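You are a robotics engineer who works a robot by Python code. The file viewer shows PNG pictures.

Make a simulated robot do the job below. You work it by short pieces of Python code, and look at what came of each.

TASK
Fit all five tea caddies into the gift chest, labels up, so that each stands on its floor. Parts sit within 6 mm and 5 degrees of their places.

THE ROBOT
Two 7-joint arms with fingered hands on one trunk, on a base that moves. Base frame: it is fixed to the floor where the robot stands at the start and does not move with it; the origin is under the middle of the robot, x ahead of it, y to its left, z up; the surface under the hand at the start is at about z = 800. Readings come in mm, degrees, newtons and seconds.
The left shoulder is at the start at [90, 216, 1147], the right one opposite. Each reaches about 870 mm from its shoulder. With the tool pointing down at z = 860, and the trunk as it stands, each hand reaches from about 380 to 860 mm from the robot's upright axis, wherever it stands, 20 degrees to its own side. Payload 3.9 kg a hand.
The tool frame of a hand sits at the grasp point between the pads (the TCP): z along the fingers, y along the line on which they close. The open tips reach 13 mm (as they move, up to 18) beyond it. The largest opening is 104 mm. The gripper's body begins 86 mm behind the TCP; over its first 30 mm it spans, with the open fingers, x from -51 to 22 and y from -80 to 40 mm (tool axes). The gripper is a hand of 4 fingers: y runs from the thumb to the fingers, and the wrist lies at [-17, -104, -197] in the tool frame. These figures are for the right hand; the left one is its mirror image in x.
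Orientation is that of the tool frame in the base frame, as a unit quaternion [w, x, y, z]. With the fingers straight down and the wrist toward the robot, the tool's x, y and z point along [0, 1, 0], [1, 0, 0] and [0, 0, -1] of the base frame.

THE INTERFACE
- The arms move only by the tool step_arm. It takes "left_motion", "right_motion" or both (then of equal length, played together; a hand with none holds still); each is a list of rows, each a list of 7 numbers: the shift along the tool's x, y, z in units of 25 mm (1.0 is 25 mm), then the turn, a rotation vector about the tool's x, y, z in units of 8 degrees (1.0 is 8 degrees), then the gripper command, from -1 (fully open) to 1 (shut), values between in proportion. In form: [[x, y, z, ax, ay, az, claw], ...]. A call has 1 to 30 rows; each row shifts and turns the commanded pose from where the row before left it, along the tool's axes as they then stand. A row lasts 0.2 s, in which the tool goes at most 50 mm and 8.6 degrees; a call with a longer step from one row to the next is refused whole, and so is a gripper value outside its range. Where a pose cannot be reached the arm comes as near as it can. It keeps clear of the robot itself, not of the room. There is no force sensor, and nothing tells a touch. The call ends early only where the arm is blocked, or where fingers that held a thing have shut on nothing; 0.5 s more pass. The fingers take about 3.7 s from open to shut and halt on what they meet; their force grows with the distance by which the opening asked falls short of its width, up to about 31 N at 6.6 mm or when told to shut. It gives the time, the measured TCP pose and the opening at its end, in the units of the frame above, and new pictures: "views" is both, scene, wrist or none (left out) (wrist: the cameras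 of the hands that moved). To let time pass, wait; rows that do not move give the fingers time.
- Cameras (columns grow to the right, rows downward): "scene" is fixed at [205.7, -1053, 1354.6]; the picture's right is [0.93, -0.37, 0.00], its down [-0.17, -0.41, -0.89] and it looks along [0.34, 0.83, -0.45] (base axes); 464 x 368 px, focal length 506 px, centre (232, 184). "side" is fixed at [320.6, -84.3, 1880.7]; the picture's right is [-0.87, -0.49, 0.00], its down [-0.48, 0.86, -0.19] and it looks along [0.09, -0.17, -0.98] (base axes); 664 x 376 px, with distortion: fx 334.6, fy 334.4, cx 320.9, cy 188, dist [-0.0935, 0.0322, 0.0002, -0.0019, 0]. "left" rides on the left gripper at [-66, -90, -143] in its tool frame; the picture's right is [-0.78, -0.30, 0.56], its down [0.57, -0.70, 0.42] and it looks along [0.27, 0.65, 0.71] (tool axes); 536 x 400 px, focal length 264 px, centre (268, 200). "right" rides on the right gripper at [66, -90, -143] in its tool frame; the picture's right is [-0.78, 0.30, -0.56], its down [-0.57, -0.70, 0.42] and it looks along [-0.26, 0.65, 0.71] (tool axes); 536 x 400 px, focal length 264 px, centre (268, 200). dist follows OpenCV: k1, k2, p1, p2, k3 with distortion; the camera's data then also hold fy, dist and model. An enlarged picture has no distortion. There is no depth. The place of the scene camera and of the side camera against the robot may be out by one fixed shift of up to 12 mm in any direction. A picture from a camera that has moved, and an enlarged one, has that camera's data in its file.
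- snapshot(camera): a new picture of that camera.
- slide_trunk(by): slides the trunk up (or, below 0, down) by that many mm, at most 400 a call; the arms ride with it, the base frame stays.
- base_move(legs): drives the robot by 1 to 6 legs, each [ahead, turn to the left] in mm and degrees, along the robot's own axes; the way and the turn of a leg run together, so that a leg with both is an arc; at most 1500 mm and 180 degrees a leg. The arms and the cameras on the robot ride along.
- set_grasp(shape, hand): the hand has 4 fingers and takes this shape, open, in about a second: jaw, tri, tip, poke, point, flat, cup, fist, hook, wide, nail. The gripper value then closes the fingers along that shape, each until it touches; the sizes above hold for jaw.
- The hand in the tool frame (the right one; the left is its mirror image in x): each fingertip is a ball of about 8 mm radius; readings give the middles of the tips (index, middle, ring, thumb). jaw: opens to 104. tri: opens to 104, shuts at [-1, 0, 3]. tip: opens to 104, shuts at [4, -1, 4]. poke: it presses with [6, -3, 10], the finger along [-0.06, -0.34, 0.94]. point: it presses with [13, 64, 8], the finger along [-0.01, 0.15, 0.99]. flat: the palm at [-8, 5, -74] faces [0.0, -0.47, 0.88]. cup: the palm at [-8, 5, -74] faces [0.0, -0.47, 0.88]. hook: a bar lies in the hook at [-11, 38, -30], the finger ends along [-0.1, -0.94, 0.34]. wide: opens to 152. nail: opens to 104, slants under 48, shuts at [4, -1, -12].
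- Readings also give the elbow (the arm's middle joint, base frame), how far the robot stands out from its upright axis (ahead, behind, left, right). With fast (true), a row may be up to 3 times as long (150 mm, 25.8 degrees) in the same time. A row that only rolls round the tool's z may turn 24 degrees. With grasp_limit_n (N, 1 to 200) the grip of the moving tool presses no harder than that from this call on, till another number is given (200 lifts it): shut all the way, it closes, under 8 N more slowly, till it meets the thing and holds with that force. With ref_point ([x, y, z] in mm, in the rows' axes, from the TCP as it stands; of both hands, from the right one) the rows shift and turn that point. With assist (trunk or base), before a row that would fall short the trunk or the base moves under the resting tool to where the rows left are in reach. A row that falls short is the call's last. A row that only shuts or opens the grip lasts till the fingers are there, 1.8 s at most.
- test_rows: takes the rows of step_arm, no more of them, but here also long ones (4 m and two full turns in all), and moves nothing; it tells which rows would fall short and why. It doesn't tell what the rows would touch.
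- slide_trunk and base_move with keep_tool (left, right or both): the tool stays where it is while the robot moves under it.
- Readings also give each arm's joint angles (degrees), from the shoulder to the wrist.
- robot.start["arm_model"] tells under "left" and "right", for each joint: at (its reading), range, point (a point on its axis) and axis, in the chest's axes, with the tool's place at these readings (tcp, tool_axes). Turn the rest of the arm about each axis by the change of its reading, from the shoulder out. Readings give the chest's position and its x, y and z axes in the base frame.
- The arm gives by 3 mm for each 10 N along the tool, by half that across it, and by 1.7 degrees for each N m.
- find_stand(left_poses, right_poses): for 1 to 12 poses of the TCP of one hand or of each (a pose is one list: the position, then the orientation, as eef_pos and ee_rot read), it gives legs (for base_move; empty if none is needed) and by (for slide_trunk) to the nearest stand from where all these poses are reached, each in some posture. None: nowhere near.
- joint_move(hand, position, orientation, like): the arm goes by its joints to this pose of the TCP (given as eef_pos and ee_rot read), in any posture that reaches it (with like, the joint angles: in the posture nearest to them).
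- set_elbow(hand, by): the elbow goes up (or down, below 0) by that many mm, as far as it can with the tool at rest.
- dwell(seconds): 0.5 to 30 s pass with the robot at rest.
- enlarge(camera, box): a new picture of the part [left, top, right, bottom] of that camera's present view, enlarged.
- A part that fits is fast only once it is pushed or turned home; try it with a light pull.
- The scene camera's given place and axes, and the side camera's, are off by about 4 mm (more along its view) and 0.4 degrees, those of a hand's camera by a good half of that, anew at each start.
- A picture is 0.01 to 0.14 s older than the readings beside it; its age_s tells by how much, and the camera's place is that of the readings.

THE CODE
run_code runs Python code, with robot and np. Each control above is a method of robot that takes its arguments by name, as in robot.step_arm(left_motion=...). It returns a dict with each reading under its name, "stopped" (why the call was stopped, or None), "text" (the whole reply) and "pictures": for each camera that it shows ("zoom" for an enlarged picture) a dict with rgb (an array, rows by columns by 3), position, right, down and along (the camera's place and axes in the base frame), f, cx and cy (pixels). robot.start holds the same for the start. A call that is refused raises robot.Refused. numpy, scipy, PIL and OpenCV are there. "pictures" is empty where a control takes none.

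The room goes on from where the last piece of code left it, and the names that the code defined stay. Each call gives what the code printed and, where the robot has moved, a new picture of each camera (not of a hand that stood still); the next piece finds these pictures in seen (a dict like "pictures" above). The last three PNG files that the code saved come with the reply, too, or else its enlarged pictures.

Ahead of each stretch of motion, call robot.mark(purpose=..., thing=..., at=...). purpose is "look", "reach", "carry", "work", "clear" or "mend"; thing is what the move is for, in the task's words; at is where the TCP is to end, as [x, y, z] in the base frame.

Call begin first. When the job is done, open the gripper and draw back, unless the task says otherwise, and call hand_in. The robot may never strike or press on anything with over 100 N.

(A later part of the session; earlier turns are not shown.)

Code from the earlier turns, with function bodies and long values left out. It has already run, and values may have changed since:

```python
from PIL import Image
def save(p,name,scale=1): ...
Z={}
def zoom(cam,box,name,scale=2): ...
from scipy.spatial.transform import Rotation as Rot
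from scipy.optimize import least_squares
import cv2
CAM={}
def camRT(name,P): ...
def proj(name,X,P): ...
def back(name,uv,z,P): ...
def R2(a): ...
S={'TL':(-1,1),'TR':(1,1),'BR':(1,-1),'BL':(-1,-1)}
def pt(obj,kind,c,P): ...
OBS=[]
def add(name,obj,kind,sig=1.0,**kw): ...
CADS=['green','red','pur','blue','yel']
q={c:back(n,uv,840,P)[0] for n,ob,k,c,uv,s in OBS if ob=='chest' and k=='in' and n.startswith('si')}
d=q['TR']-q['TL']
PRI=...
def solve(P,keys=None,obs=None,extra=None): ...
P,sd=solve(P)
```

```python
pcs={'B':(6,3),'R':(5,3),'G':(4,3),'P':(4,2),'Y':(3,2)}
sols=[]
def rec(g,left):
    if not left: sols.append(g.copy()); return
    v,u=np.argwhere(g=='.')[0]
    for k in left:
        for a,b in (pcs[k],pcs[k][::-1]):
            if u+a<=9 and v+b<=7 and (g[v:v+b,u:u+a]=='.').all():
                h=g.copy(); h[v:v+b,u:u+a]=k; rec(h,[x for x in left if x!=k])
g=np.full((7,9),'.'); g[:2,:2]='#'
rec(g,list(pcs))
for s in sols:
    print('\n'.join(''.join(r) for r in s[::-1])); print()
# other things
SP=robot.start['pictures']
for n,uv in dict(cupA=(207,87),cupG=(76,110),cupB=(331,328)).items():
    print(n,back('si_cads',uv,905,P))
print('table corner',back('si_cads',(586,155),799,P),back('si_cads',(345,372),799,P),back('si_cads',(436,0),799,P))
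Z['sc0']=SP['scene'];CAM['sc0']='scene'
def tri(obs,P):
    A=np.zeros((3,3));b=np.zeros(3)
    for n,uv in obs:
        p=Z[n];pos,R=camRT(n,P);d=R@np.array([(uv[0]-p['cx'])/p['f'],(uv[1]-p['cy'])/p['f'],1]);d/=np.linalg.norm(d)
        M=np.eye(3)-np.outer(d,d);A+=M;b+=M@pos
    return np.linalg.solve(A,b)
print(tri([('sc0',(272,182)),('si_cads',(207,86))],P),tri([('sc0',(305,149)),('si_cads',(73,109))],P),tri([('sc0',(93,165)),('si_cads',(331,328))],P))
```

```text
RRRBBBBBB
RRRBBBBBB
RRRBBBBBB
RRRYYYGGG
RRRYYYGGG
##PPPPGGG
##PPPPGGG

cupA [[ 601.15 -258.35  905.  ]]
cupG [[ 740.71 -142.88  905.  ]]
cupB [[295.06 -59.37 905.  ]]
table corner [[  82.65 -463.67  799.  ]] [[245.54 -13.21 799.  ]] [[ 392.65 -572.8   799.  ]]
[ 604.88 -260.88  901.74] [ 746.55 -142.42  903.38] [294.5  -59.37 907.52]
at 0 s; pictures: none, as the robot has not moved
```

```python
def Rdown(h):
    h=np.radians(h); y=np.array([np.cos(h),np.sin(h),0]); z=np.array([0,0,-1.]); return np.stack([np.cross(y,z),y,z],1)
def quat(R):
    q=Rot.from_matrix(R).as_quat(); return [q[3],q[0],q[1],q[2]]
def Rq(q): return Rot.from_quat([q[1],q[2],q[3],q[0]]).as_matrix()
CELL={'red':(1.5,4.5),'blue':(6,5.5),'yel':(4.5,3),'green':(7.5,2),'pur':(4,1)}
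def chest2w(uv,P): return P['pose_chest'][:2]+R2(P['pose_chest'][2])@np.array(uv)
def w2chest(xy,P): return R2(-P['pose_chest'][2])@(np.array(xy[:2])-P['pose_chest'][:2])
def place(o,P): return chest2w((np.array(CELL[o])-[4.5,3.5])*20,P)
AM=robot.start['arm_model']
def fk(side,q,chest=np.array([0,0,1123.9])):
    m=AM[side]; R=np.eye(3); t=np.zeros(3); pts=[]
    for i in range(7):
        a=np.array(m['axis'][i]); p=np.array(m['point'][i]); pts.append(R@p+t+chest)
        Ri=Rot.from_rotvec(a/np.linalg.norm(a)*np.radians(q[i]-m['at'][i])).as_matrix()
        t=t+R@(p-Ri@p); R=R@Ri
    return R@np.array(m['tcp'])+t+chest, R@np.array(m['tool_axes']).T, np.array(pts)
def ik(side,p,R,q0,chest=np.array([0,0,1123.9]),w=0.02):
    rg=np.array(AM[side]['range'])
    def f(q):
        pp,RR,_=fk(side,q,chest)
        return np.r_[pp-p,5*np.degrees(Rot.from_matrix(RR@R.T).as_rotvec()),w*(q-q0)*0.3, w*30*((q-rg.mean(1))/(np.diff(rg).ravel()/2))**6]
    s=least_squares(f,np.clip(q0,rg[:,0]+1,rg[:,1]-1),bounds=(rg[:,0],rg[:,1]))
    return s.x,np.linalg.norm(s.fun[:6])
q0=np.array(robot.start['right_joint angles'])
cand=[('pur',-3.4),('yel',-32.7),('green',4.1),('blue',78.6),('blue',-101.4),('red',82.1),('red',-97.9)]
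for o,h in cand:
    for z in(845,930):
        p=np.r_[P['pose_'+o][:2],z]; q,e=ik('right',p,Rdown(h),q0)
        r=robot.find_stand(right_poses=[list(p)+quat(Rdown(h))])
        print('pick',o,h,z,q.round(0),round(e,1),fk('right',q)[2][3].round(0),r['text'][:120].replace('\n',' '))
for o,h in [('pur',-20),('yel',-20),('green',70),('green',-110),('blue',-20),('red',70),('red',-110)]:
    for z in(857,930):
        p=np.r_[place(o,P),z]; q,e=ik('right',p,Rdown(h),q0)
        r=robot.find_stand(right_poses=[list(p)+quat(Rdown(h))])
        print('place',o,p,h,q.round(0),round(e,1),fk('right',q)[2][3].round(0),r['text'][:120].replace('\n',' '))
_=zoom('scene',[100,0,290,140],'tmp')
```

```text
pick pur -3.4 845 [-52. -23. -51. 144. -50. -73.  -1.] 42.7 [-96. -67. 935.] legs: [] by: 100.0
pick pur -3.4 930 [-66. 137.  71. 144.  75. -70.  94.] 125.4 [ 211. -426. 1263.] legs: [[-75.0, 0.0]] by: 0.0
pick yel -32.7 845 [  56.   42.  -75.  127.   32. -111.  121.] 0.0 [ 320. -354. 1021.] legs: [] by: 0.0
pick yel -32.7 930 [  76.   50.  -76.  133.   55. -110.  128.] 0.0 [ 344. -359. 1125.] legs: [] by: 0.0
pick green 4.1 845 [-31.  33.  32. 137.  53. -78.  -5.] 0.0 [ -59. -386.  918.] legs: [] by: 0.0
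pick green 4.1 930 [-29.  43.  43. 141.  65. -86.   3.] 0.0 [ -42. -427.  947.] legs: [] by: 0.0
pick blue 78.6 845 [ 13.  47.  -9. 120.  80. -87. -39.] 0.0 [ 161. -427.  937.] legs: [] by: 0.0
pick blue 78.6 930 [ 21.  53.  -5. 123.  90. -91. -31.] 0.0 [ 188. -445.  975.] legs: [] by: 0.0
pick blue -101.4 845 [  17.  -23.   -4.   97.  -64. -115.   88.] 27.6 [ 167. -103.  876.] legs: [] by: 0.0
pick blue -101.4 930 [ 123.   55. -122.  121.  109.  -90.  172.] 0.0 [ 299. -330. 1316.] legs: [] by: 0.0
pick red 82.1 845 [-66.  79.  46. 144. 116. -59. -67.] 7.0 [ -48. -492. 1151.] legs: [] by: 0.0
pick red 82.1 930 [-66.  76.  66. 144. 129. -72. -62.] 14.7 [ -59. -488. 1153.] legs: [] by: 0.0
pick red -97.9 845 [ -27.  -16.  -23.  141.  -66. -114.   73.] 0.0 [ -23. -127.  865.] legs: [] by: 0.0
pick red -97.9 930 [ 167.    4. -147.  144.  164.  -44.  146.] 76.8 [ 159.  -55. 1393.] legs: [] by: 0.0
place pur [ 538.89 -556.45  857.  ] -20 [  2.  53.  12.  99.  41. -72.  21.] 0.0 [ 106. -458.  957.] legs: [] by: 0.0
place pur [ 538.89 -556.45  930.  ] -20 [  4.  61.  15. 102.  48. -79.  24.] 0.0 [ 115. -479.  993.] legs: [] by: 0.0
place yel [ 561.92 -522.25  857.  ] -20 [  6.  52.   7. 100.  38. -74.  26.] 0.0 [ 125. -453.  954.] legs: [] by: 0.0
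place yel [ 561.92 -522.25  930.  ] -20 [  9.  60.   9. 103.  45. -80.  28.] 0.0 [ 135. -474.  991.] legs: [] by: 0.0
place green [ 611.52 -561.5   857.  ] 70 [ 61.  56. -25.  20.  91. -94. -97.] 26.7 [ 304. -411. 1101.] legs: [[0.0, -63.4], [167.7, 0.0], [0.0, 78.4]] by: 0.0
place green [ 611.52 -561.5   930.  ] 70 [  68.   59.  -27.   20.   91. -100.  -93.] 22.8 [ 306. -412. 1134.] legs: [[0.0, -63.4], [167.7, 0.0], [0.0, 78.4]] by: 0.0
place green [ 611.52 -561.5   857.  ] -110 [  46.   44.  -20.   53.   14. -105.  103.] 0.0 [ 293. -383. 1009.] legs: [[0.0, -63.4], [167.7, 0.0], [0.0, 78.4]] by: 0.0
place green [ 611.52 -561.5   930.  ] -110 [  52.   55.  -32.   59.   30. -111.  106.] 0.0 [ 291. -414. 1059.] legs: [[0.0, -90.0], [150.0, 0.0], [0.0, 105.0]] by: 0.0
place blue [ 607.17 -485.47  857.  ] -20 [ 15.  50.  -1.  95.  34. -75.  29.] 0.0 [ 169. -437.  953.] legs: [] by: 0.0
place blue [ 607.17 -485.47  930.  ] -20 [ 20.  57.  -0.  98.  41. -81.  31.] 0.0 [ 181. -457.  988.] legs: [] by: 0.0
place red [ 515.74 -473.6   857.  ] 70 [ 17.  60.   7.  82.  93. -96. -68.] 0.0 [ 164. -469.  999.] legs: [[0.0, -90.0], [75.0, 0.0], [0.0, 90.0]] by: 0.0
place red [ 515.74 -473.6   930.  ] 70 [ 20.  67.   7.  84. 100. -99. -63.] 0.0 [ 168. -484. 1037.] legs: [[0.0, -90.0], [75.0, 0.0], [0.0, 90.0]] by: 0.0
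place red [ 515.74 -473.6   857.  ] -110 [  35.    1.   29.   84.  -53. -109.   74.] 0.0 [ 265. -223.  902.] legs: [] by: 0.0
place red [ 515.74 -473.6   930.  ] -110 [  51.   84.  -54.  106.   67. -113.  140.] 0.0 [ 203. -486. 1139.] legs: [] by: 0.0
tmp 1234.6 322.4 449.3 (368, 464, 3)
at 0 s; pictures: scene, side, tmp.png
```

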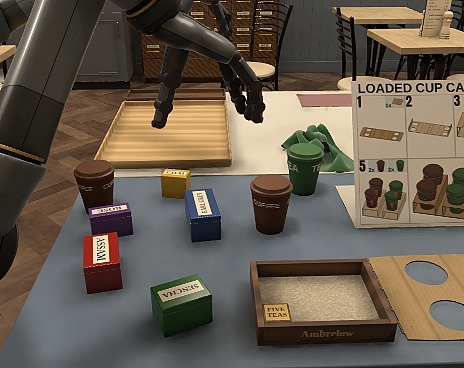

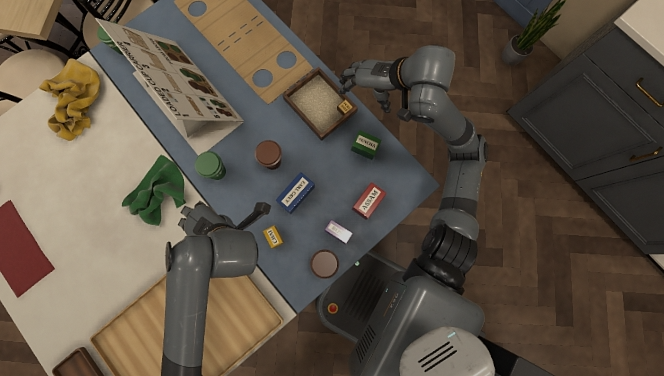

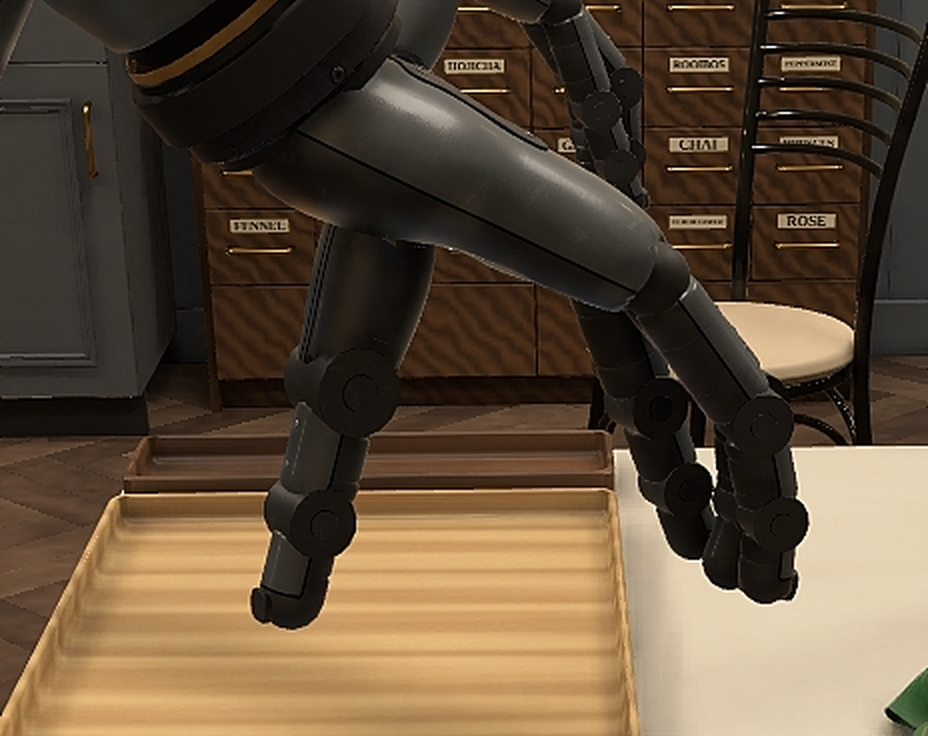

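```python
import itertools
def poses(hg,hb,hr,z1=845,z2=860):
    L=[]
    for o,h,h2 in [('pur',-3.4,-20),('yel',-32.7,-20),('green',4.1,hg),('blue',hb,-20),('red',hr,hr-12.1)]:
        L.append((np.r_[P['pose_'+o][:2],z1],h)); L.append((np.r_[place(o,P),z2],h2))
    return L
for hg,hb,hr in itertools.product((70,-110),(78.6,-101.4),(82.1,-97.9)):
    r=robot.find_stand(right_poses=[list(p)+quat(Rdown(h)) for p,h in poses(hg,hb,hr)])
    r2=robot.find_stand(right_poses=[list(p)+quat(Rdown(h)) for p,h in poses(hg,hb,hr,925,925)])
    print(hg,hb,hr,r['text'].replace('\n',' '),'|',r2['text'].replace('\n',' '))
pp,RR,pts=fk('right',q0); print(pts, np.linalg.norm(np.diff(pts,axis=0),axis=1))
_=zoom('side',[280,170,560,376],'tmp')
_=zoom('scene',[0,160,200,368],'tmp2')
```

```text
70 78.6 82.1 legs: [[0.0, -90.0], [150.0, 0.0], [0.0, 90.0]] by: -100.0 | legs: [[0.0, -90.0], [150.0, 0.0], [0.0, 90.0]] by: 0.0
70 78.6 -97.9 legs: [[0.0, -90.0], [150.0, 0.0], [0.0, 90.0]] by: -100.0 | legs: [[0.0, -90.0], [150.0, 0.0], [0.0, 90.0]] by: 0.0
70 -101.4 82.1 legs: [[0.0, -90.0], [150.0, 0.0], [0.0, 90.0]] by: -100.0 | legs: [[0.0, -90.0], [150.0, 0.0], [0.0, 90.0]] by: 0.0
70 -101.4 -97.9 legs: [[0.0, -90.0], [150.0, 0.0], [0.0, 90.0]] by: -100.0 | legs: [[0.0, -90.0], [150.0, 0.0], [0.0, 90.0]] by: 0.0
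-110 78.6 82.1 legs: [[0.0, -90.0], [150.0, 0.0], [0.0, 90.0]] by: -100.0 | legs: [[0.0, -90.0], [150.0, 0.0], [0.0, 90.0]] by: 0.0
-110 78.6 -97.9 legs: [[0.0, -90.0], [150.0, 0.0], [0.0, 90.0]] by: -100.0 | legs: [[0.0, -90.0], [150.0, 0.0], [0.0, 90.0]] by: 0.0
-110 -101.4 82.1 legs: [[0.0, -90.0], [150.0, 0.0], [0.0, 90.0]] by: -100.0 | legs: [[0.0, -90.0], [150.0, 0.0], [0.0, 90.0]] by: 0.0
-110 -101.4 -97.9 legs: [[0.0, -90.0], [150.0, 0.0], [0.0, 90.0]] by: -100.0 | legs: [[0.0, -90.0], [150.0, 0.0], [0.0, 90.0]] by: 0.0
[[  69.8  -153.4  1124.  ]
 [  71.3  -222.9  1124.1 ]
 [  75.3  -302.62 1090.14]
 [ 103.79 -496.85 1032.45]
 [ 169.55 -487.32 1123.96]
 [ 299.82 -467.63 1324.32]
 [ 332.92 -467.71 1280.42]] [ 69.52  86.74 204.61 113.09 239.79  54.98]
tmp 574.5 148.4 32.4 (377, 664, 3)
tmp2 894.4 410.5 42.5 (368, 464, 3)
at 0 s; pictures: scene, side, tmp.png, tmp2.png
```

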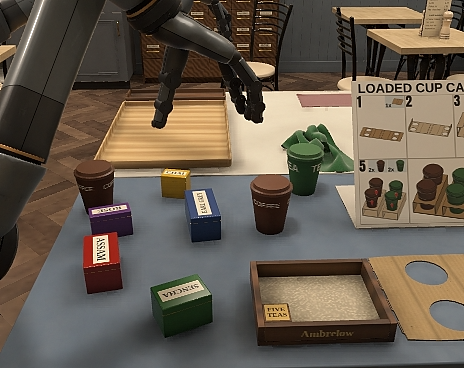

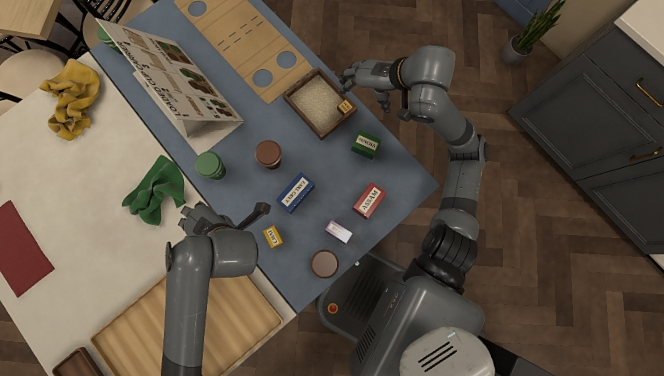

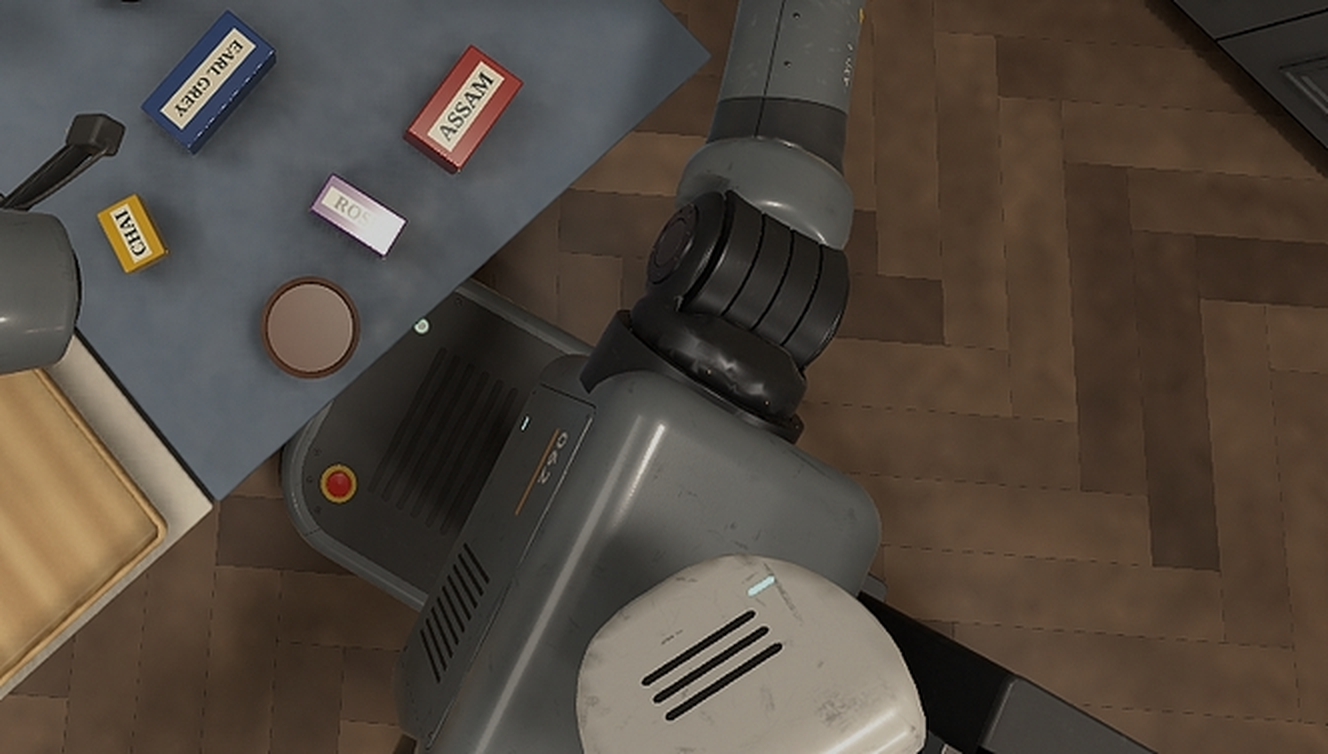

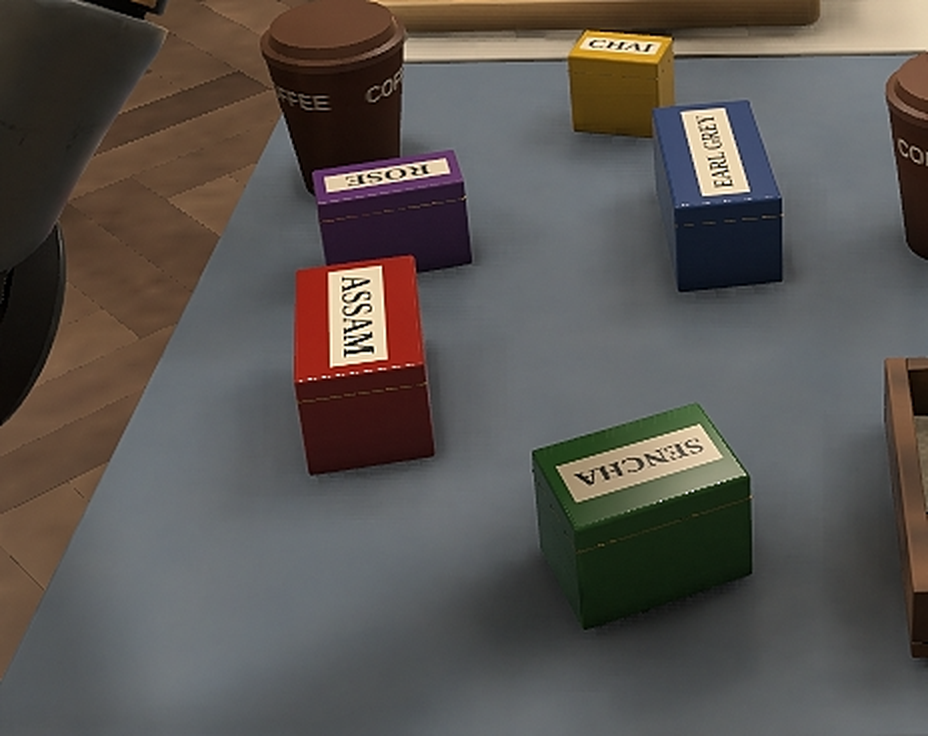

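```python
def bfk(side,Q):
    m=AM[side]; N=len(Q); R=np.tile(np.eye(3),(N,1,1)); t=np.zeros((N,3)); pts=[]; ax=[]
    for i in range(7):
        a=np.array(m['axis'][i]); a/=np.linalg.norm(a); p=np.array(m['point'][i])
        pts.append(R@p+t); ax.append(R@a)
        th=np.radians(Q[:,i]-m['at'][i])[:,None,None]; K=np.array([[0,-a[2],a[1]],[a[2],0,-a[0]],[-a[1],a[0],0]])
        Ri=np.eye(3)+np.sin(th)*K+(1-np.cos(th))*(K@K)
        t=t+np.einsum('nij,nj->ni',R,p-Ri@p); R=R@Ri
    return R@np.array(m['tcp'])+t,R@np.array(m['tool_axes']).T,np.stack(pts,1),np.stack(ax,1)
def bik(side,p,R,Q,it=80):
    rg=np.array(AM[side]['range']); Q=Q.copy()
    for k in range(it):
        pp,RR,pts,ax=bfk(side,Q)
        e=np.concatenate([p-pp,200*Rot.from_matrix(R@RR.transpose(0,2,1)).as_rotvec()],1)
        J=np.concatenate([np.cross(ax,pp[:,None]-pts),200*ax],2).transpose(0,2,1)
        Ji=J.transpose(0,2,1)@np.linalg.inv(J@J.transpose(0,2,1)+100*np.eye(6))
        g=(np.exp(-(Q-rg[:,0])/10)-np.exp(-(rg[:,1]-Q)/10))*0.25*(k<it-10)
        dq=np.einsum('nij,nj->ni',Ji,e)+np.einsum('nij,nj->ni',np.eye(7)-Ji@J,g)
        dq/=np.maximum(1,abs(dq).max(1)/0.15)[:,None]
        Q=np.clip(Q+np.degrees(dq),rg[:,0],rg[:,1])
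    mg=np.minimum(Q-rg[:,0],rg[:,1]-Q); mg[:,3]=np.minimum(mg[:,3],(Q[:,3]-30)/2)
    return Q,np.linalg.norm(e,axis=1),mg.min(1),pts[:,3]
TP=[('Ppick',P['pose_pur'][:2],-3.4),('Pput',place('pur',P),-20),('Ypick',P['pose_yel'][:2],-32.7),('Gpick',P['pose_green'][:2],4.1),('G70',place('green',P),70),('G-110',place('green',P),-110),('B78',P['pose_blue'][:2],78.6),('B-101',P['pose_blue'][:2],-101.4),('Bput',place('blue',P),-20),('R82',P['pose_red'][:2],82.1),('R70',place('red',P),70),('R-98',P['pose_red'][:2],-97.9),('R-110',place('red',P),-110)]
def evalst(ST):
    ST=np.array(ST,float); M=[]; QQ=[]
    Rb=Rot.from_euler('z',ST[:,2:3],degrees=True).as_matrix()
    for n,xy,h in TP:
        mm=[]
        for z in(842,925):
            p=np.einsum('nji,nj->ni',Rb,np.r_[xy,z]-np.c_[ST[:,:2],1123.9+ST[:,3]])
            Q,e,m,el=bik('right',p,Rb.transpose(0,2,1)@Rdown(h),np.tile([15,55,0,100,50,-85,20.],(len(ST),1)))
            mm.append(np.where(e<1,m,-e))
        M.append(np.minimum(*mm)); QQ.append(Q)
    return np.array(M).T,np.array(QQ)
ST=[(x,y,th,dz) for x in(-50,0,50) for y in(-150,-100,-50,0) for th in(-45,-30,-15,0,15) for dz in(0,50,100,150,200)]
M,QQ=evalst(ST)
sc=np.min(np.c_[M[:,:4],M[:,4:6].max(1),M[:,6:8].max(1),M[:,8],np.maximum(M[:,9:11].min(1),M[:,11:13].min(1))],1)
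print([t[0] for t in TP])
for i in np.argsort(-sc)[:20]: print(ST[i],M[i].round(0))
print()
for i in range(len(ST)):
    if ST[i][:2]==(0,0): print(ST[i],M[i].round(0))
```

```text
['Ppick', 'Pput', 'Ypick', 'Gpick', 'G70', 'G-110', 'B78', 'B-101', 'Bput', 'R82', 'R70', 'R-98', 'R-110']
(0, -100, 15, 200) [  7.  32.  15.   5.  -9.  10.  22.  -2.  29. -36.  27.   9.  13.]
(50, -50, 0, 200) [  4.  31.  17.   8. -19.   8.  23.   0.  28. -20.  25.  12.  13.]
(50, -100, 0, 200) [ 10.  34.  14.   4.  -1.  11.  22. -13.  30. -49.  29.  11.  10.]
(-50, -100, 15, 150) [  3.  32.  12.   4. -21.   5.  26. -12.  28. -47.  25.   3.  13.]
(50, -100, -15, 150) [  8.  33.   8.   2. -11.   4.  29. -53.  28. -50.  28.  10.   6.]
(0, -100, 0, 150) [  6.  33.  10.   2. -11.   6.  27. -40.  29. -58.  27.   6.   9.]
(0, -50, 15, 200) [  2.  29.  18.  10. -28.   6.  23.   1.  27.  -6.  22.  10.  13.]
(50, -150, 0, 200) [ 16.  30.  11.   2.  12.  11.  24. -34.  31. -59.  33.   9.   7.]
(0, -150, 15, 200) [ 12.  32.  13.   2.   8.  10.  22. -20.  31. -60.  31.   6.  11.]
(0, -150, 0, 200) [ 18.  31.  11.   7.  -9.   1.  33. -25.  26. -10.  27.   7.   9.]
(0, -50, 0, 150) [  1.  30.  12.   7. -30.   1.  27. -17.  27. -28.  23.   8.  12.]
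(-50, -150, 15, 200) [ 15.  30.  13.   7. -17.   1.  32.  -3.  26. -12.  25.   4.  13.]
(50, -50, 15, 200) [  1.  33.  19.   6.  -7.  11.  14.   1.  32. -36.  28.   5.  13.]
(50, 0, 0, 200) [  0.  27.  20.  14. -43.   2.  24.   2.  26.   2.  19.   9.  13.]
(50, -100, 15, 200) [  5.  29.  16.   0.  10.   9.  13.  -7.  33. -69.  32.   9.  12.]
(-50, -150, 15, 150) [  9.  34.  10.   0.  -5.   8.  27. -35.  30. -71.  29.   0.  12.]
(50, -50, -15, 150) [  3.  30.  12.   7. -29.  -0.  28. -30.  26. -29.  23.  11.   9.]
(50, -150, -15, 200) [ 21.  31.  10.   7.  -9.  -1.  33. -38.  25.   0.  27.  11.   6.]
(0, -100, -15, 100) [  9.  31.   7.   4. -28.  -1.  35. -77.  25. -33.  24.   0.   5.]
(50, -100, -15, 200) [ 14.  29.  12.   9. -26.  -2.  34. -20.  24.   0.  23.  12.   9.]

(0, 0, -45, 0) [   2.    8.   16.   31. -130.  -90.   20.   13.   -7.   21.  -37.    1.   -6.]
(0, 0, -45, 50) [   8.    3.   13.   32. -137.  -95.   18.    9.  -15.   22.  -43.  -10.  -14.]
(0, 0, -45, 100) [  12.   -2.   10.   35. -148. -103.   14.    4.  -28.   25.  -53.    3.  -22.]
(0, 0, -45, 150) [  18.  -21.    7.   32. -161. -121.    9.  -50.  -47.   29.  -66.    8.  -35.]
(0, 0, -45, 200) [  24.  -38.    4.   28. -176. -136.   -3. -154.  -58.   34.  -82.   12.  -51.]
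(0, 0, -30, 0) [-12.  21.  16.  18. -84. -45.  31. -44.  16.   9.   3. -16.  -7.]
(0, 0, -30, 50) [   4.   19.   16.   20.  -91.  -52.   29. -115.   13.   10.   -2.   -3.    4.]
(0, 0, -30, 100) [   6.   16.   14.   23. -101.  -62.   26.  -35.    9.   13.  -12.    4.    5.]
(0, 0, -30, 150) [  10.   11.   17.   28. -114.  -75.   23.  -18.    1.   17.  -25.    8.   -1.]
(0, 0, -30, 200) [  16.    3.   19.   33. -130.  -88.   18.   -1.  -12.   22.  -38.   12.   -9.]
(0, 0, -15, 0) [-28.  29.   3.   9. -52.  -4.  33. -45.  26.   2.  19. -98.  10.]
(0, 0, -15, 50) [-25.  27.  10.  11. -58. -11.  34. -66.  24.   2.  17.   0.   9.]
(0, 0, -15, 100) [ -5.  25.   7.  14. -67. -20.  35. -34.  21.   4.  13.   5.  10.]
(0, 0, -15, 150) [  3.  21.  12.  19. -78. -33.  32.  -4.  16.   8.   7.   9.  10.]
(0, 0, -15, 200) [ 10.  16.  18.  24. -89. -48.  27.   2.  11.  13.  -6.  13.   8.]
(0, 0, 0, 0) [-116.   34.    9.    4.  -27.    4.   21.  -32.   32.  -38.   26. -162.   -1.]
(0, 0, 0, 50) [-120.   33.   12.    5.  -33.    7.   22.  -51.   30.  -36.   24.    1.   12.]
(0, 0, 0, 100) [-85.  30.  10.   8. -42.   2.  25. -22.  28. -19.  21.   4.  12.]
(0, 0, 0, 150) [-33.  27.  14.  13. -54.  -3.  29.   0.  24.   2.  17.   9.  13.]
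(0, 0, 0, 200) [  4.  22.  18.  19. -65. -15.  34.   3.  20.   7.  11.  13.  11.]
(0, 0, 15, 0) [-300.   36.  -25.    1.  -13.    8.   14.  -25.   36.  -62.   27.  -69.   13.]
(0, 0, 15, 50) [-244.   35.   -2.    3.  -19.    8.   14.  -35.   34.  -60.   26.  -61.    9.]
(0, 0, 15, 100) [-193.   33.   11.    6.  -28.    9.   16.   -7.   32.  -43.   24.  -36.    9.]
(0, 0, 15, 150) [-104.   29.   16.   11.  -41.    7.   20.    1.   28.  -12.   21.    0.    8.]
(0, 0, 15, 200) [ -8.  25.  19.  17. -56.  -1.  25.   4.  24.   5.  16.   7.   9.]
at 0 s; pictures: none, as the robot has not moved
```

```python
def st(r):
    global LAST; LAST=r
    R=Rq(r['right_ee_rot'])
    print('t',r['clock'],'stopped',r['stopped'],'pos',r['right_eef_pos'],'head %.2f'%np.degrees(np.arctan2(R[1,1],R[0,1])),'tilt',np.degrees(R[:2,2]).round(2),'w',r['right_gripper_width'])
    print(' tips',r['right_fingertips'],'\n q',r['right_joint angles'],'elbow',r['right_elbow'],'chest',r['chest position'])
robot.mark(purpose='reach',thing='Rose tea caddy',at=[304,-162,846])
r=robot.slide_trunk(by=200,keep_tool='right'); st(r)
r=robot.set_grasp(shape='tri',hand='right'); st(r); print(r['text'])
```

```text
t 3.4 stopped None pos [405.5, -452.2, 1126.7] head 0.16 tilt [0. 0.] w 103.6
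 tips [[12.7, 59.1, 3.5], [-10.8, 59.9, 3.7], [-35.8, 59.3, -0.3], [0.7, -60.3, 0.5]] 
 q [-17.9, 43.1, 34.4, 136.1, 55.7, -89.4, 8.1] elbow [8.6, -429.8, 1128.4] chest [-1.3, 1.4, 1323.3]
t 4.3 stopped None pos [405.6, -452.2, 1127.1] head 0.16 tilt [0. 0.] w 104.1
 tips [[12.7, 59.1, 3.5], [-10.8, 59.9, 3.7], [-29.5, -8.6, -49.1], [0.7, -60.3, 0.5]] 
 q [-17.9, 43.1, 34.5, 136.1, 55.8, -89.5, 8.2] elbow [8.6, -429.8, 1128.4] chest [-1.1, 1.3, 1323.2]
clock: 4.3
left_eef_pos: [544.1, -27.5, 1336.2]
left_ee_rot: [0.0, 0.707, 0.707, 0.0]
left_gripper_width: 103.9
left_shape: jaw
left_fingertips: [[-12.1, 58.9, 3.6], [11.6, 59.6, 3.6], [34.9, 60.3, -0.2], [-0.3, -60.2, 1.2]]
left_joint angles: [101.3, 45.9, -59.8, 89.0, -105.9, 94.0, -117.3]
left_elbow: [348.1, 306.6, 1444.0]
right_eef_pos: [405.6, -452.2, 1127.1]
right_ee_rot: [0.0, 0.706, 0.708, 0.0]
right_gripper_width: 104.1
right_shape: tri
right_fingertips: [[12.7, 59.1, 3.5], [-10.8, 59.9, 3.7], [-29.5, -8.6, -49.1], [0.7, -60.3, 0.5]]
right_joint angles: [-17.9, 43.1, 34.5, 136.1, 55.8, -89.5, 8.2]
right_elbow: [8.6, -429.8, 1128.4]
trunk travel left (down, up): [-777.0, 163.0]
robot x, y, heading: [-1.5, 1.7, -0.1]
stands out: [622.0, 235.0, 378.0, 507.0]
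chest position: [-1.1, 1.3, 1323.2]
chest axes: [[1.0, 0.0, -0.0001], [0.0, 1.0, 0.0002], [0.0001, -0.0002, 1.0]]
at 4 s; pictures: scene, left, side
```

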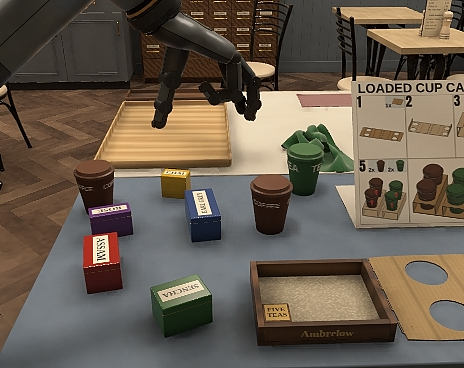

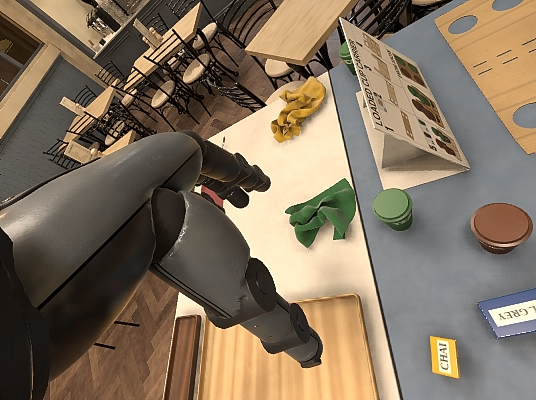

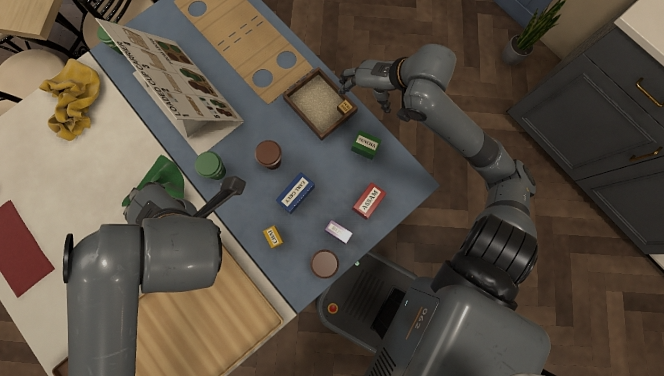

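```python
from scipy.interpolate import PchipInterpolator
CMD={'p':np.array(LAST['right_eef_pos']),'R':Rq(LAST['right_ee_rot']),'g':-1.}
def head(R): return np.degrees(np.arctan2(R[1,1],R[0,1]))
def plan(wps,g=None,vmax=40,wmax=7.5,ease=True,Rend=None,gspan=(0,1)):
    # wps: [x,y,z,heading]; smooth spline from the commanded pose
    h0=head(CMD['R'])
    W=np.array([np.r_[CMD['p'],h0]]+[np.array(w,float) for w in wps])
    t0=Rot.from_matrix(Rdown(h0).T@CMD['R']).as_rotvec()
    t1=np.zeros(3) if Rend is None else Rot.from_matrix(Rdown(W[-1,3]).T@Rend).as_rotvec()
    d=np.diff(W,axis=0); s=np.r_[0,np.cumsum(np.maximum(np.maximum(np.linalg.norm(d[:,:3],axis=1)/vmax,abs(d[:,3])/wmax),1e-6))]
    f=PchipInterpolator(s,W); ss=np.linspace(0,s[-1],600); D=np.diff(f(ss),axis=0)
    c=np.r_[0,np.cumsum(np.maximum(np.linalg.norm(D[:,:3],axis=1)/vmax,abs(D[:,3])/wmax)+1e-12)]
    for n in range(1,200):
        w=np.ones(n)
        if ease: w=np.minimum(1,np.minimum((np.arange(n)+1)/2.5,(n-np.arange(n))/3.))
        if w.sum()>=c[-1]: break
    fr=np.cumsum(w)/w.sum(); X=f(np.interp(fr*c[-1],c,ss))
    g=CMD['g'] if g is None else g
    rows=[]; p,R=CMD['p'],CMD['R']
    for i,x in enumerate(X):
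        Rn=Rdown(x[3])@Rot.from_rotvec(t0+(t1-t0)*fr[i]).as_matrix()
        a=np.clip(((i+1)/n-gspan[0])/(gspan[1]-gspan[0]),0,1)
        rows.append([float(v) for v in np.r_[R.T@(x[:3]-p)/25,np.degrees(Rot.from_matrix(R.T@Rn).as_rotvec())/8,CMD['g']+(g-CMD['g'])*a]]); p,R=x[:3],Rn
    return dict(rows=rows,p=p,R=R,g=g,X=X)
def test(pl):
    print(len(pl['rows']),'rows:',robot.test_rows(right_motion=pl['rows'])['text'])
def go(pl,**kw):
    rows=pl['rows']
    for i in range(0,len(rows),30):
        r=robot.step_arm(right_motion=rows[i:i+30],**kw)
        if r['stopped']: break
    st(r)
    if r['stopped']: CMD.update(p=np.array(r['right_eef_pos']),R=Rq(r['right_ee_rot']),g=pl['g']); print(r['text'][:400])
    else: CMD.update(p=pl['p'],R=pl['R'],g=pl['g'])
    print(' cmd',CMD['p'],'%.2f'%head(CMD['R']))
    return r
pl=plan([[385,-385,990,-1],[335,-245,915,-3],[303.8,-162.5,885,-3.4]])
test(pl)
```

```text
13 rows: every row is in reach
right fingertips at the last pose, as now bent (base frame): [[363.0, -153.0, 882.0], [363.0, -176.0, 881.0], [294.0, -191.0, 934.0], [244.0, -158.0, 884.0]]
at 4 s; pictures: scene, side
```

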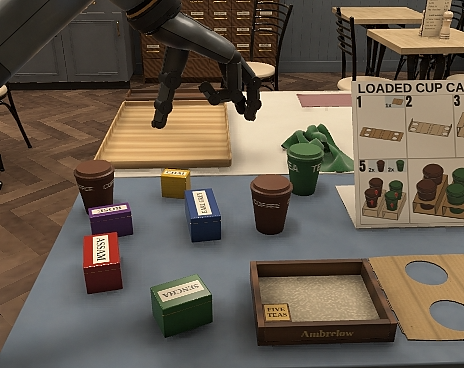

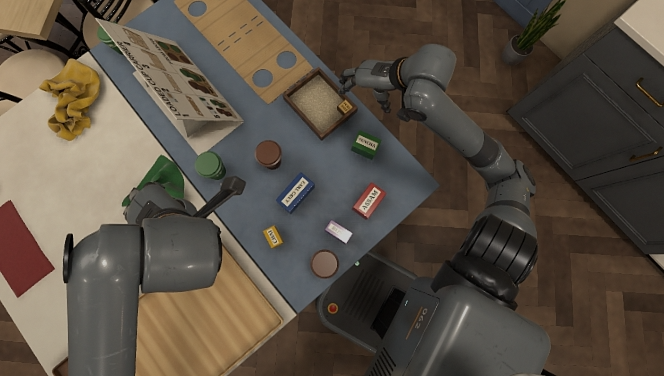

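```python
r=go(pl)
```

```text
t 7.4 stopped None pos [304.4, -159.9, 886.1] head -3.56 tilt [ 0.08 -0.08] w 103.9
 tips [[12.7, 59.1, 3.5], [-10.8, 59.9, 3.7], [-30.4, -7.0, -54.6], [0.7, -60.3, 0.5]] 
 q [-46.3, 13.4, -35.4, 132.8, -30.3, -54.1, 32.5] elbow [-136.6, -248.2, 1110.5] chest [-1.2, 1.2, 1323.5]
 cmd [ 303.8 -162.5  885. ] -3.40
at 7 s; pictures: scene, right, side
```

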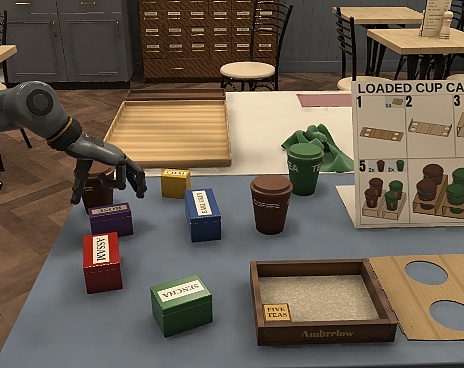

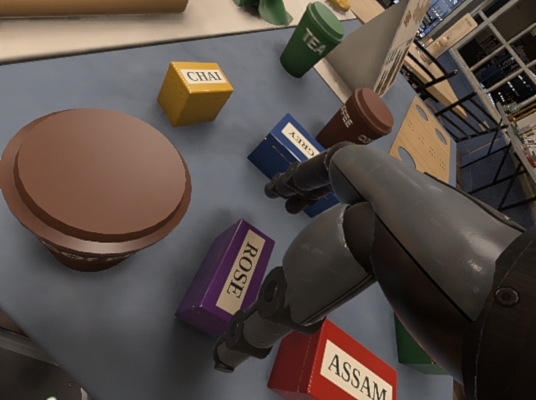

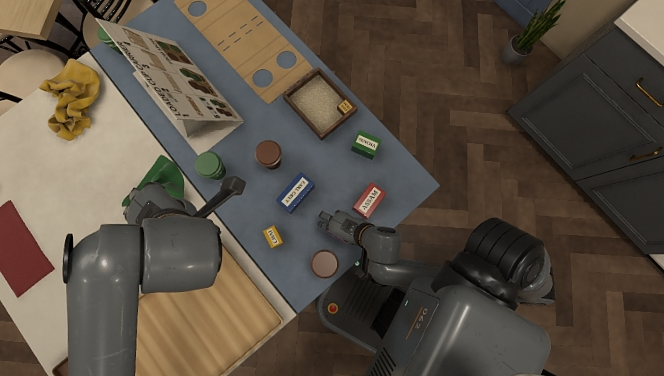

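```python
def shot(cam,box,name):
    r=robot.enlarge(camera=cam,box=[int(b) for b in box]); p=dict(r['pictures']['zoom']); Z[name]=p; CAM[name]=cam
    if cam=='right':
        p['pose']='%.1f_%.1f'%(p['position'][0],p['position'][2]); k='jit_'+p['pose']
        if k not in P: P[k]=np.zeros(6); PRI[k]=np.array([.6,.6,.6,.08,.08,.08])
    return p
for n in('r_chest','r_green','r_blue'): Z[n]['pose']='0'
P['jit_0']=np.zeros(6); PRI['jit_0']=np.array([.6,.6,.6,.08,.08,.08])
CS=['TL','TR','BR','BL']
def overlay(name,objs,scale=2,extra=None,draw=True,gam=1.0):
    im=cv2.resize(np.asarray(Z[name]['rgb']).astype(np.uint8),None,fx=scale,fy=scale,interpolation=cv2.INTER_CUBIC)
    im=(255*(im/255.)**gam).astype(np.uint8)
    pos,R=camRT(name,P)
    for o in objs:
        for k in (('out','in','blk','lab','floor') if o.startswith('chest') else ('lab','top','seam','bot')):
            X=np.array([pt(o,k,c,P) for c in CS])
            if ((X-pos)@R[:,2]<10).any(): continue
            for u in proj(name,X,P)*scale-0.5:
                if abs(u).max()<5000: cv2.circle(im,tuple(np.round(u*16).astype(int)),3*16,(0,255,255),1,cv2.LINE_AA,4)
    if extra is not None:
        for u in proj(name,extra,P)*scale-0.5: cv2.circle(im,tuple(np.round(u*16).astype(int)),3*16,(255,0,255),1,cv2.LINE_AA,4)
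    Image.fromarray(im).save(name+'.png')
def tipsW(): return np.array(LAST['right_eef_pos'])+np.array(LAST['right_fingertips'])@Rq(LAST['right_ee_rot']).T
shot('right',[160,205,410,400],'r1a'); overlay('r1a',CADS,extra=tipsW())
shot('right',[145,50,335,190],'r1b'); overlay('r1b',CADS)
shot('scene',[55,150,165,245],'s1'); overlay('s1',CADS,extra=tipsW(),gam=.7)
```

```text
at 7 s; pictures: r1a.png, r1b.png, s1.png
```

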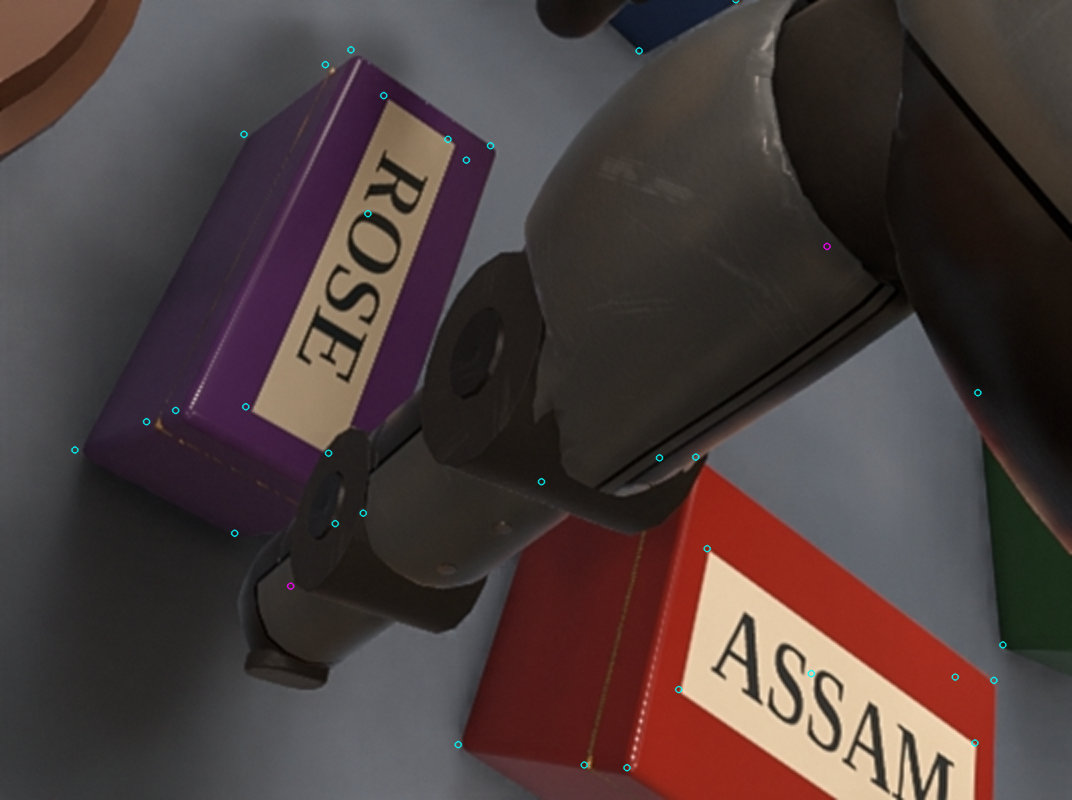

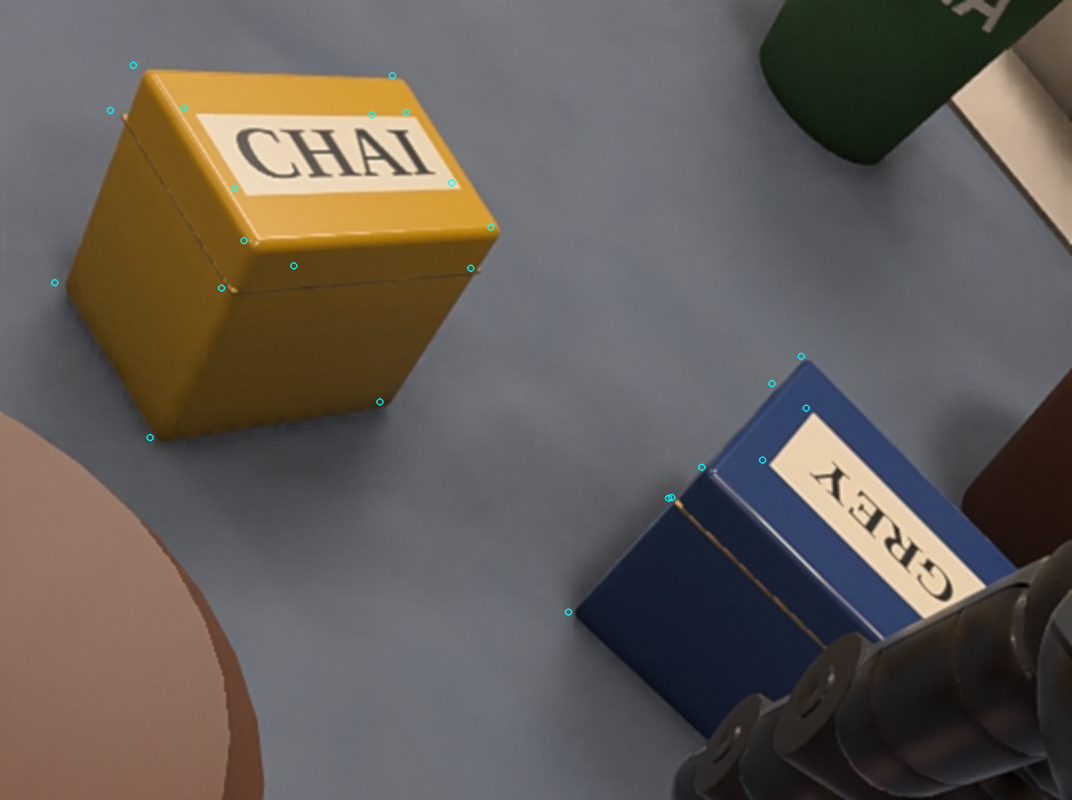

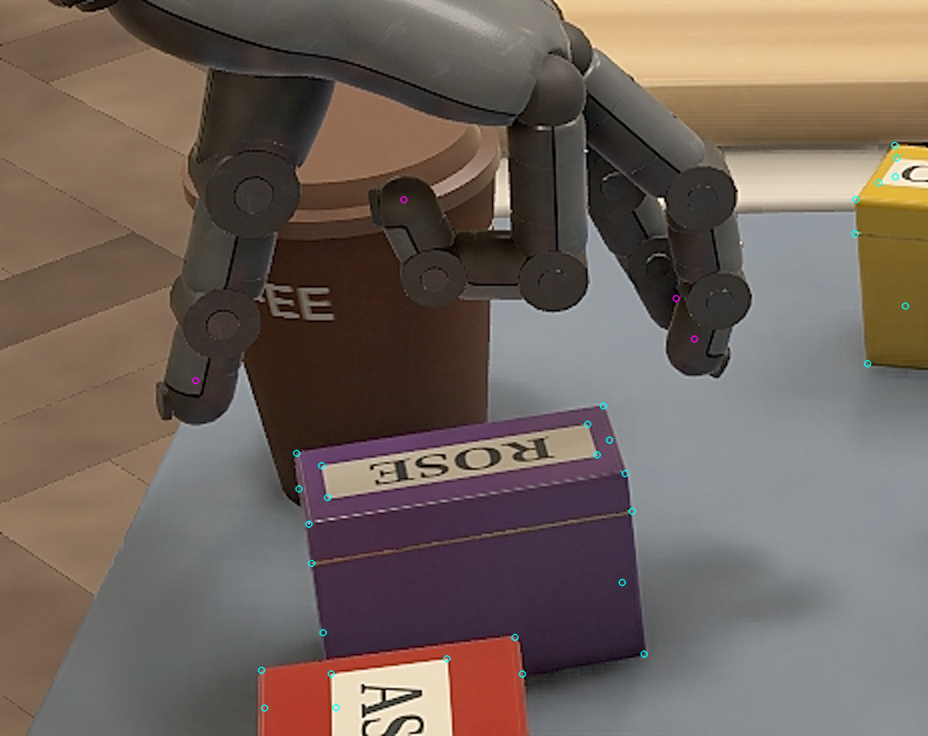

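```python
add('r1a','pur','lab',TL=(455,145),BL=(390,100),BR=(252,411))
add('r1a','pur','seam',1.5,BL=(332,69),BR=(158,425))
add('r1a','pur','top',2.5,TL=(496,151),BL=(358,56))
add('r1a','red','lab',TL=(709,552),BL=(681,692),TR=(976,745))
add('r1a','red','seam',1.5,BL=(589,767))
add('r1a','red','bot',2.5,BL=(463,745))
add('r1b','yel','lab',TL=(196,113),TR=(416,117),BR=(461,188),BL=(246,195))
add('r1b','yel','seam',1.5,TL=(123,116),BL=(234,291),BR=(480,270))
add('r1b','yel','bot',2.5,TL=(66,288),BL=(160,440),BR=(388,405))
add('r1b','blue','lab',TR=(770,465),BR=(813,413))
add('r1b','blue','seam',1.5,TR=(677,502))
add('r1b','blue','bot',2.5,TR=(576,613))
P,sd=solve(P)
for k in P: print(k,P[k],sd[k])
```

```text
rms 0.6101888641067473 max 2.393073370243239
shift [-3.12  0.22 -8.92] [2.87 2.98 3.11]
z0 [799.6] [1.9]
H [54.78 43.5 ] [0.25 0.24]
cam_scene [-1.7   1.8   3.08 -0.19  0.08  0.1 ] [2.45 2.63 3.16 0.03 0.09 0.06]
cam_side [-0.25 -1.02 -0.1  -0.06 -0.15  0.04] [2.53 2.46 2.98 0.09 0.14 0.1 ]
cam_left [ 0.6   1.45  0.11 -0.08  0.02  0.04] [1.42 1.52 1.79 0.16 0.17 0.14]
cam_right [ 1.62 -1.31 -0.53  0.03  0.02 -0.12] [1.53 1.47 1.76 0.1  0.09 0.09]
pose_green [ 359.72 -454.84 -175.91] [1.72 1.64 0.12]
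dim_green [78.48 58.3  66.4  26.02] [0.22 0.22 0.2  0.16]
pose_red [ 265.79 -295.04  -97.85] [1.67 1.56 0.13]
dim_red [98.24 58.61 83.01 25.95] [0.4  0.27 0.3  0.18]
pose_pur [ 303.37 -163.47  176.57] [1.65 1.52 0.18]
dim_pur [78.57 38.53 66.47 17.11] [0.31 0.34 0.26 0.26]
pose_blue [ 479.81 -204.46   78.57] [1.67 1.53 0.12]
dim_blue [118.1   58.34 100.15  26.08] [0.36 0.22 0.29 0.16]
pose_yel [469.79 -51.94 -32.7 ] [1.68 1.55 0.16]
dim_yel [58.6  38.6  49.67 17.28] [0.24 0.24 0.19 0.15]
pose_chest [ 564.57 -513.33  -19.92] [1.83 1.75 0.11]
dim_chest [180.61 140.59   9.71  39.32  38.85  38.34  11.97  39.01] [0.5  0.39 0.12 0.23 0.26 0.32 0.47 0.3 ]
lab_chest [34.16 34.1 ] [0.24 0.26]
jit_0 [ 0.22 -0.44 -0.1   0.02 -0.04 -0.03] [0.53 0.59 0.52 0.07 0.07 0.06]
jit_217.8_1030.2 [-0.05  0.39  0.3  -0.04  0.04  0.04] [0.52 0.57 0.53 0.07 0.07 0.06]
at 7 s; pictures: none, as the robot has not moved
```

```python
CMD['p']=np.array(LAST['right_eef_pos']); CMD['R']=Rdown(-3.5)
def gcmd(w,full=104): return 1-2*w/full
pl=plan([[303.4,-163.5,845.5,-3.43]],g=gcmd(94),vmax=20)
r=go(pl)
def grip(g,n=1,**kw):
    r=robot.step_arm(right_motion=[[0,0,0,0,0,0,g]]*n,**kw); CMD['g']=g; st(r); return r
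r=grip(1,grasp_limit_n=12)
```

```text
t 8.7 stopped None pos [303.0, -165.1, 845.1] head -3.56 tilt [ 0.08 -0.08] w 92.0
 tips [[12.1, 54.3, 4.2], [-11.0, 54.2, 4.2], [-30.4, -7.0, -54.6], [0.0, -55.2, 1.7]] 
 q [-45.6, 12.9, -32.9, 125.3, -30.0, -47.4, 34.6] elbow [-132.8, -248.5, 1110.2] chest [-1.1, 1.4, 1323.5]
 cmd [ 303.4 -163.5  845.5] -3.43
t 10.4 stopped None pos [302.8, -165.0, 845.5] head -3.56 tilt [ 0.08 -0.08] w 84.8
 tips [[11.1, 50.0, 6.8], [-10.7, 43.5, 3.3], [-29.7, -5.8, -59.4], [-0.1, -46.4, 3.8]] 
 q [-45.7, 12.9, -32.9, 125.4, -30.2, -47.3, 34.6] elbow [-134.3, -249.8, 1114.9] chest [-1.1, 1.5, 1323.5]
at 10 s; pictures: scene, right, side
```

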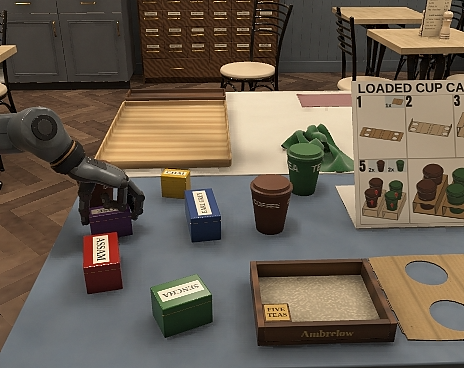

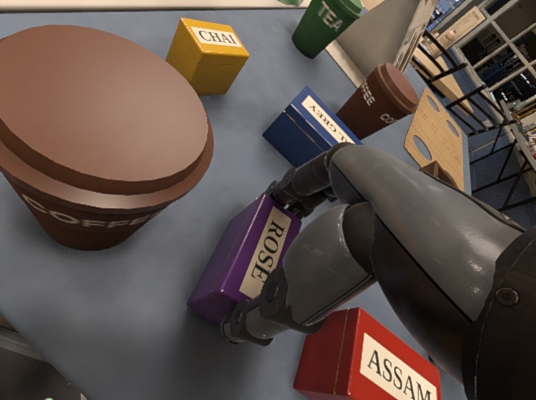

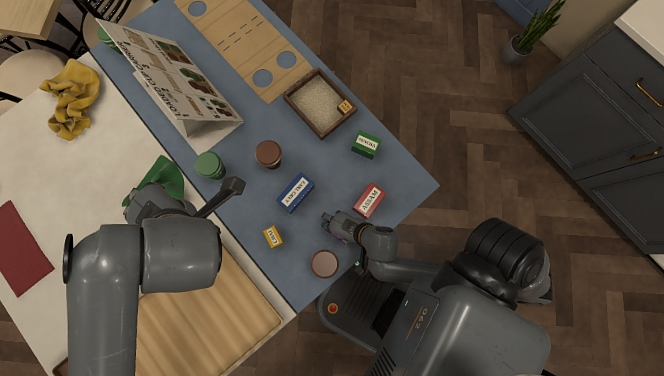

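```python
shot('right',[160,165,400,355],'r2a'); overlay('r2a',CADS,extra=tipsW(),gam=.7)
shot('scene',[65,165,160,245],'s2'); overlay('s2',CADS,extra=tipsW(),gam=.7)
shot('side',[310,200,380,260],'d2'); overlay('d2',CADS,extra=tipsW(),gam=.7)
```

```text
at 10 s; pictures: r2a.png, s2.png, d2.png
```

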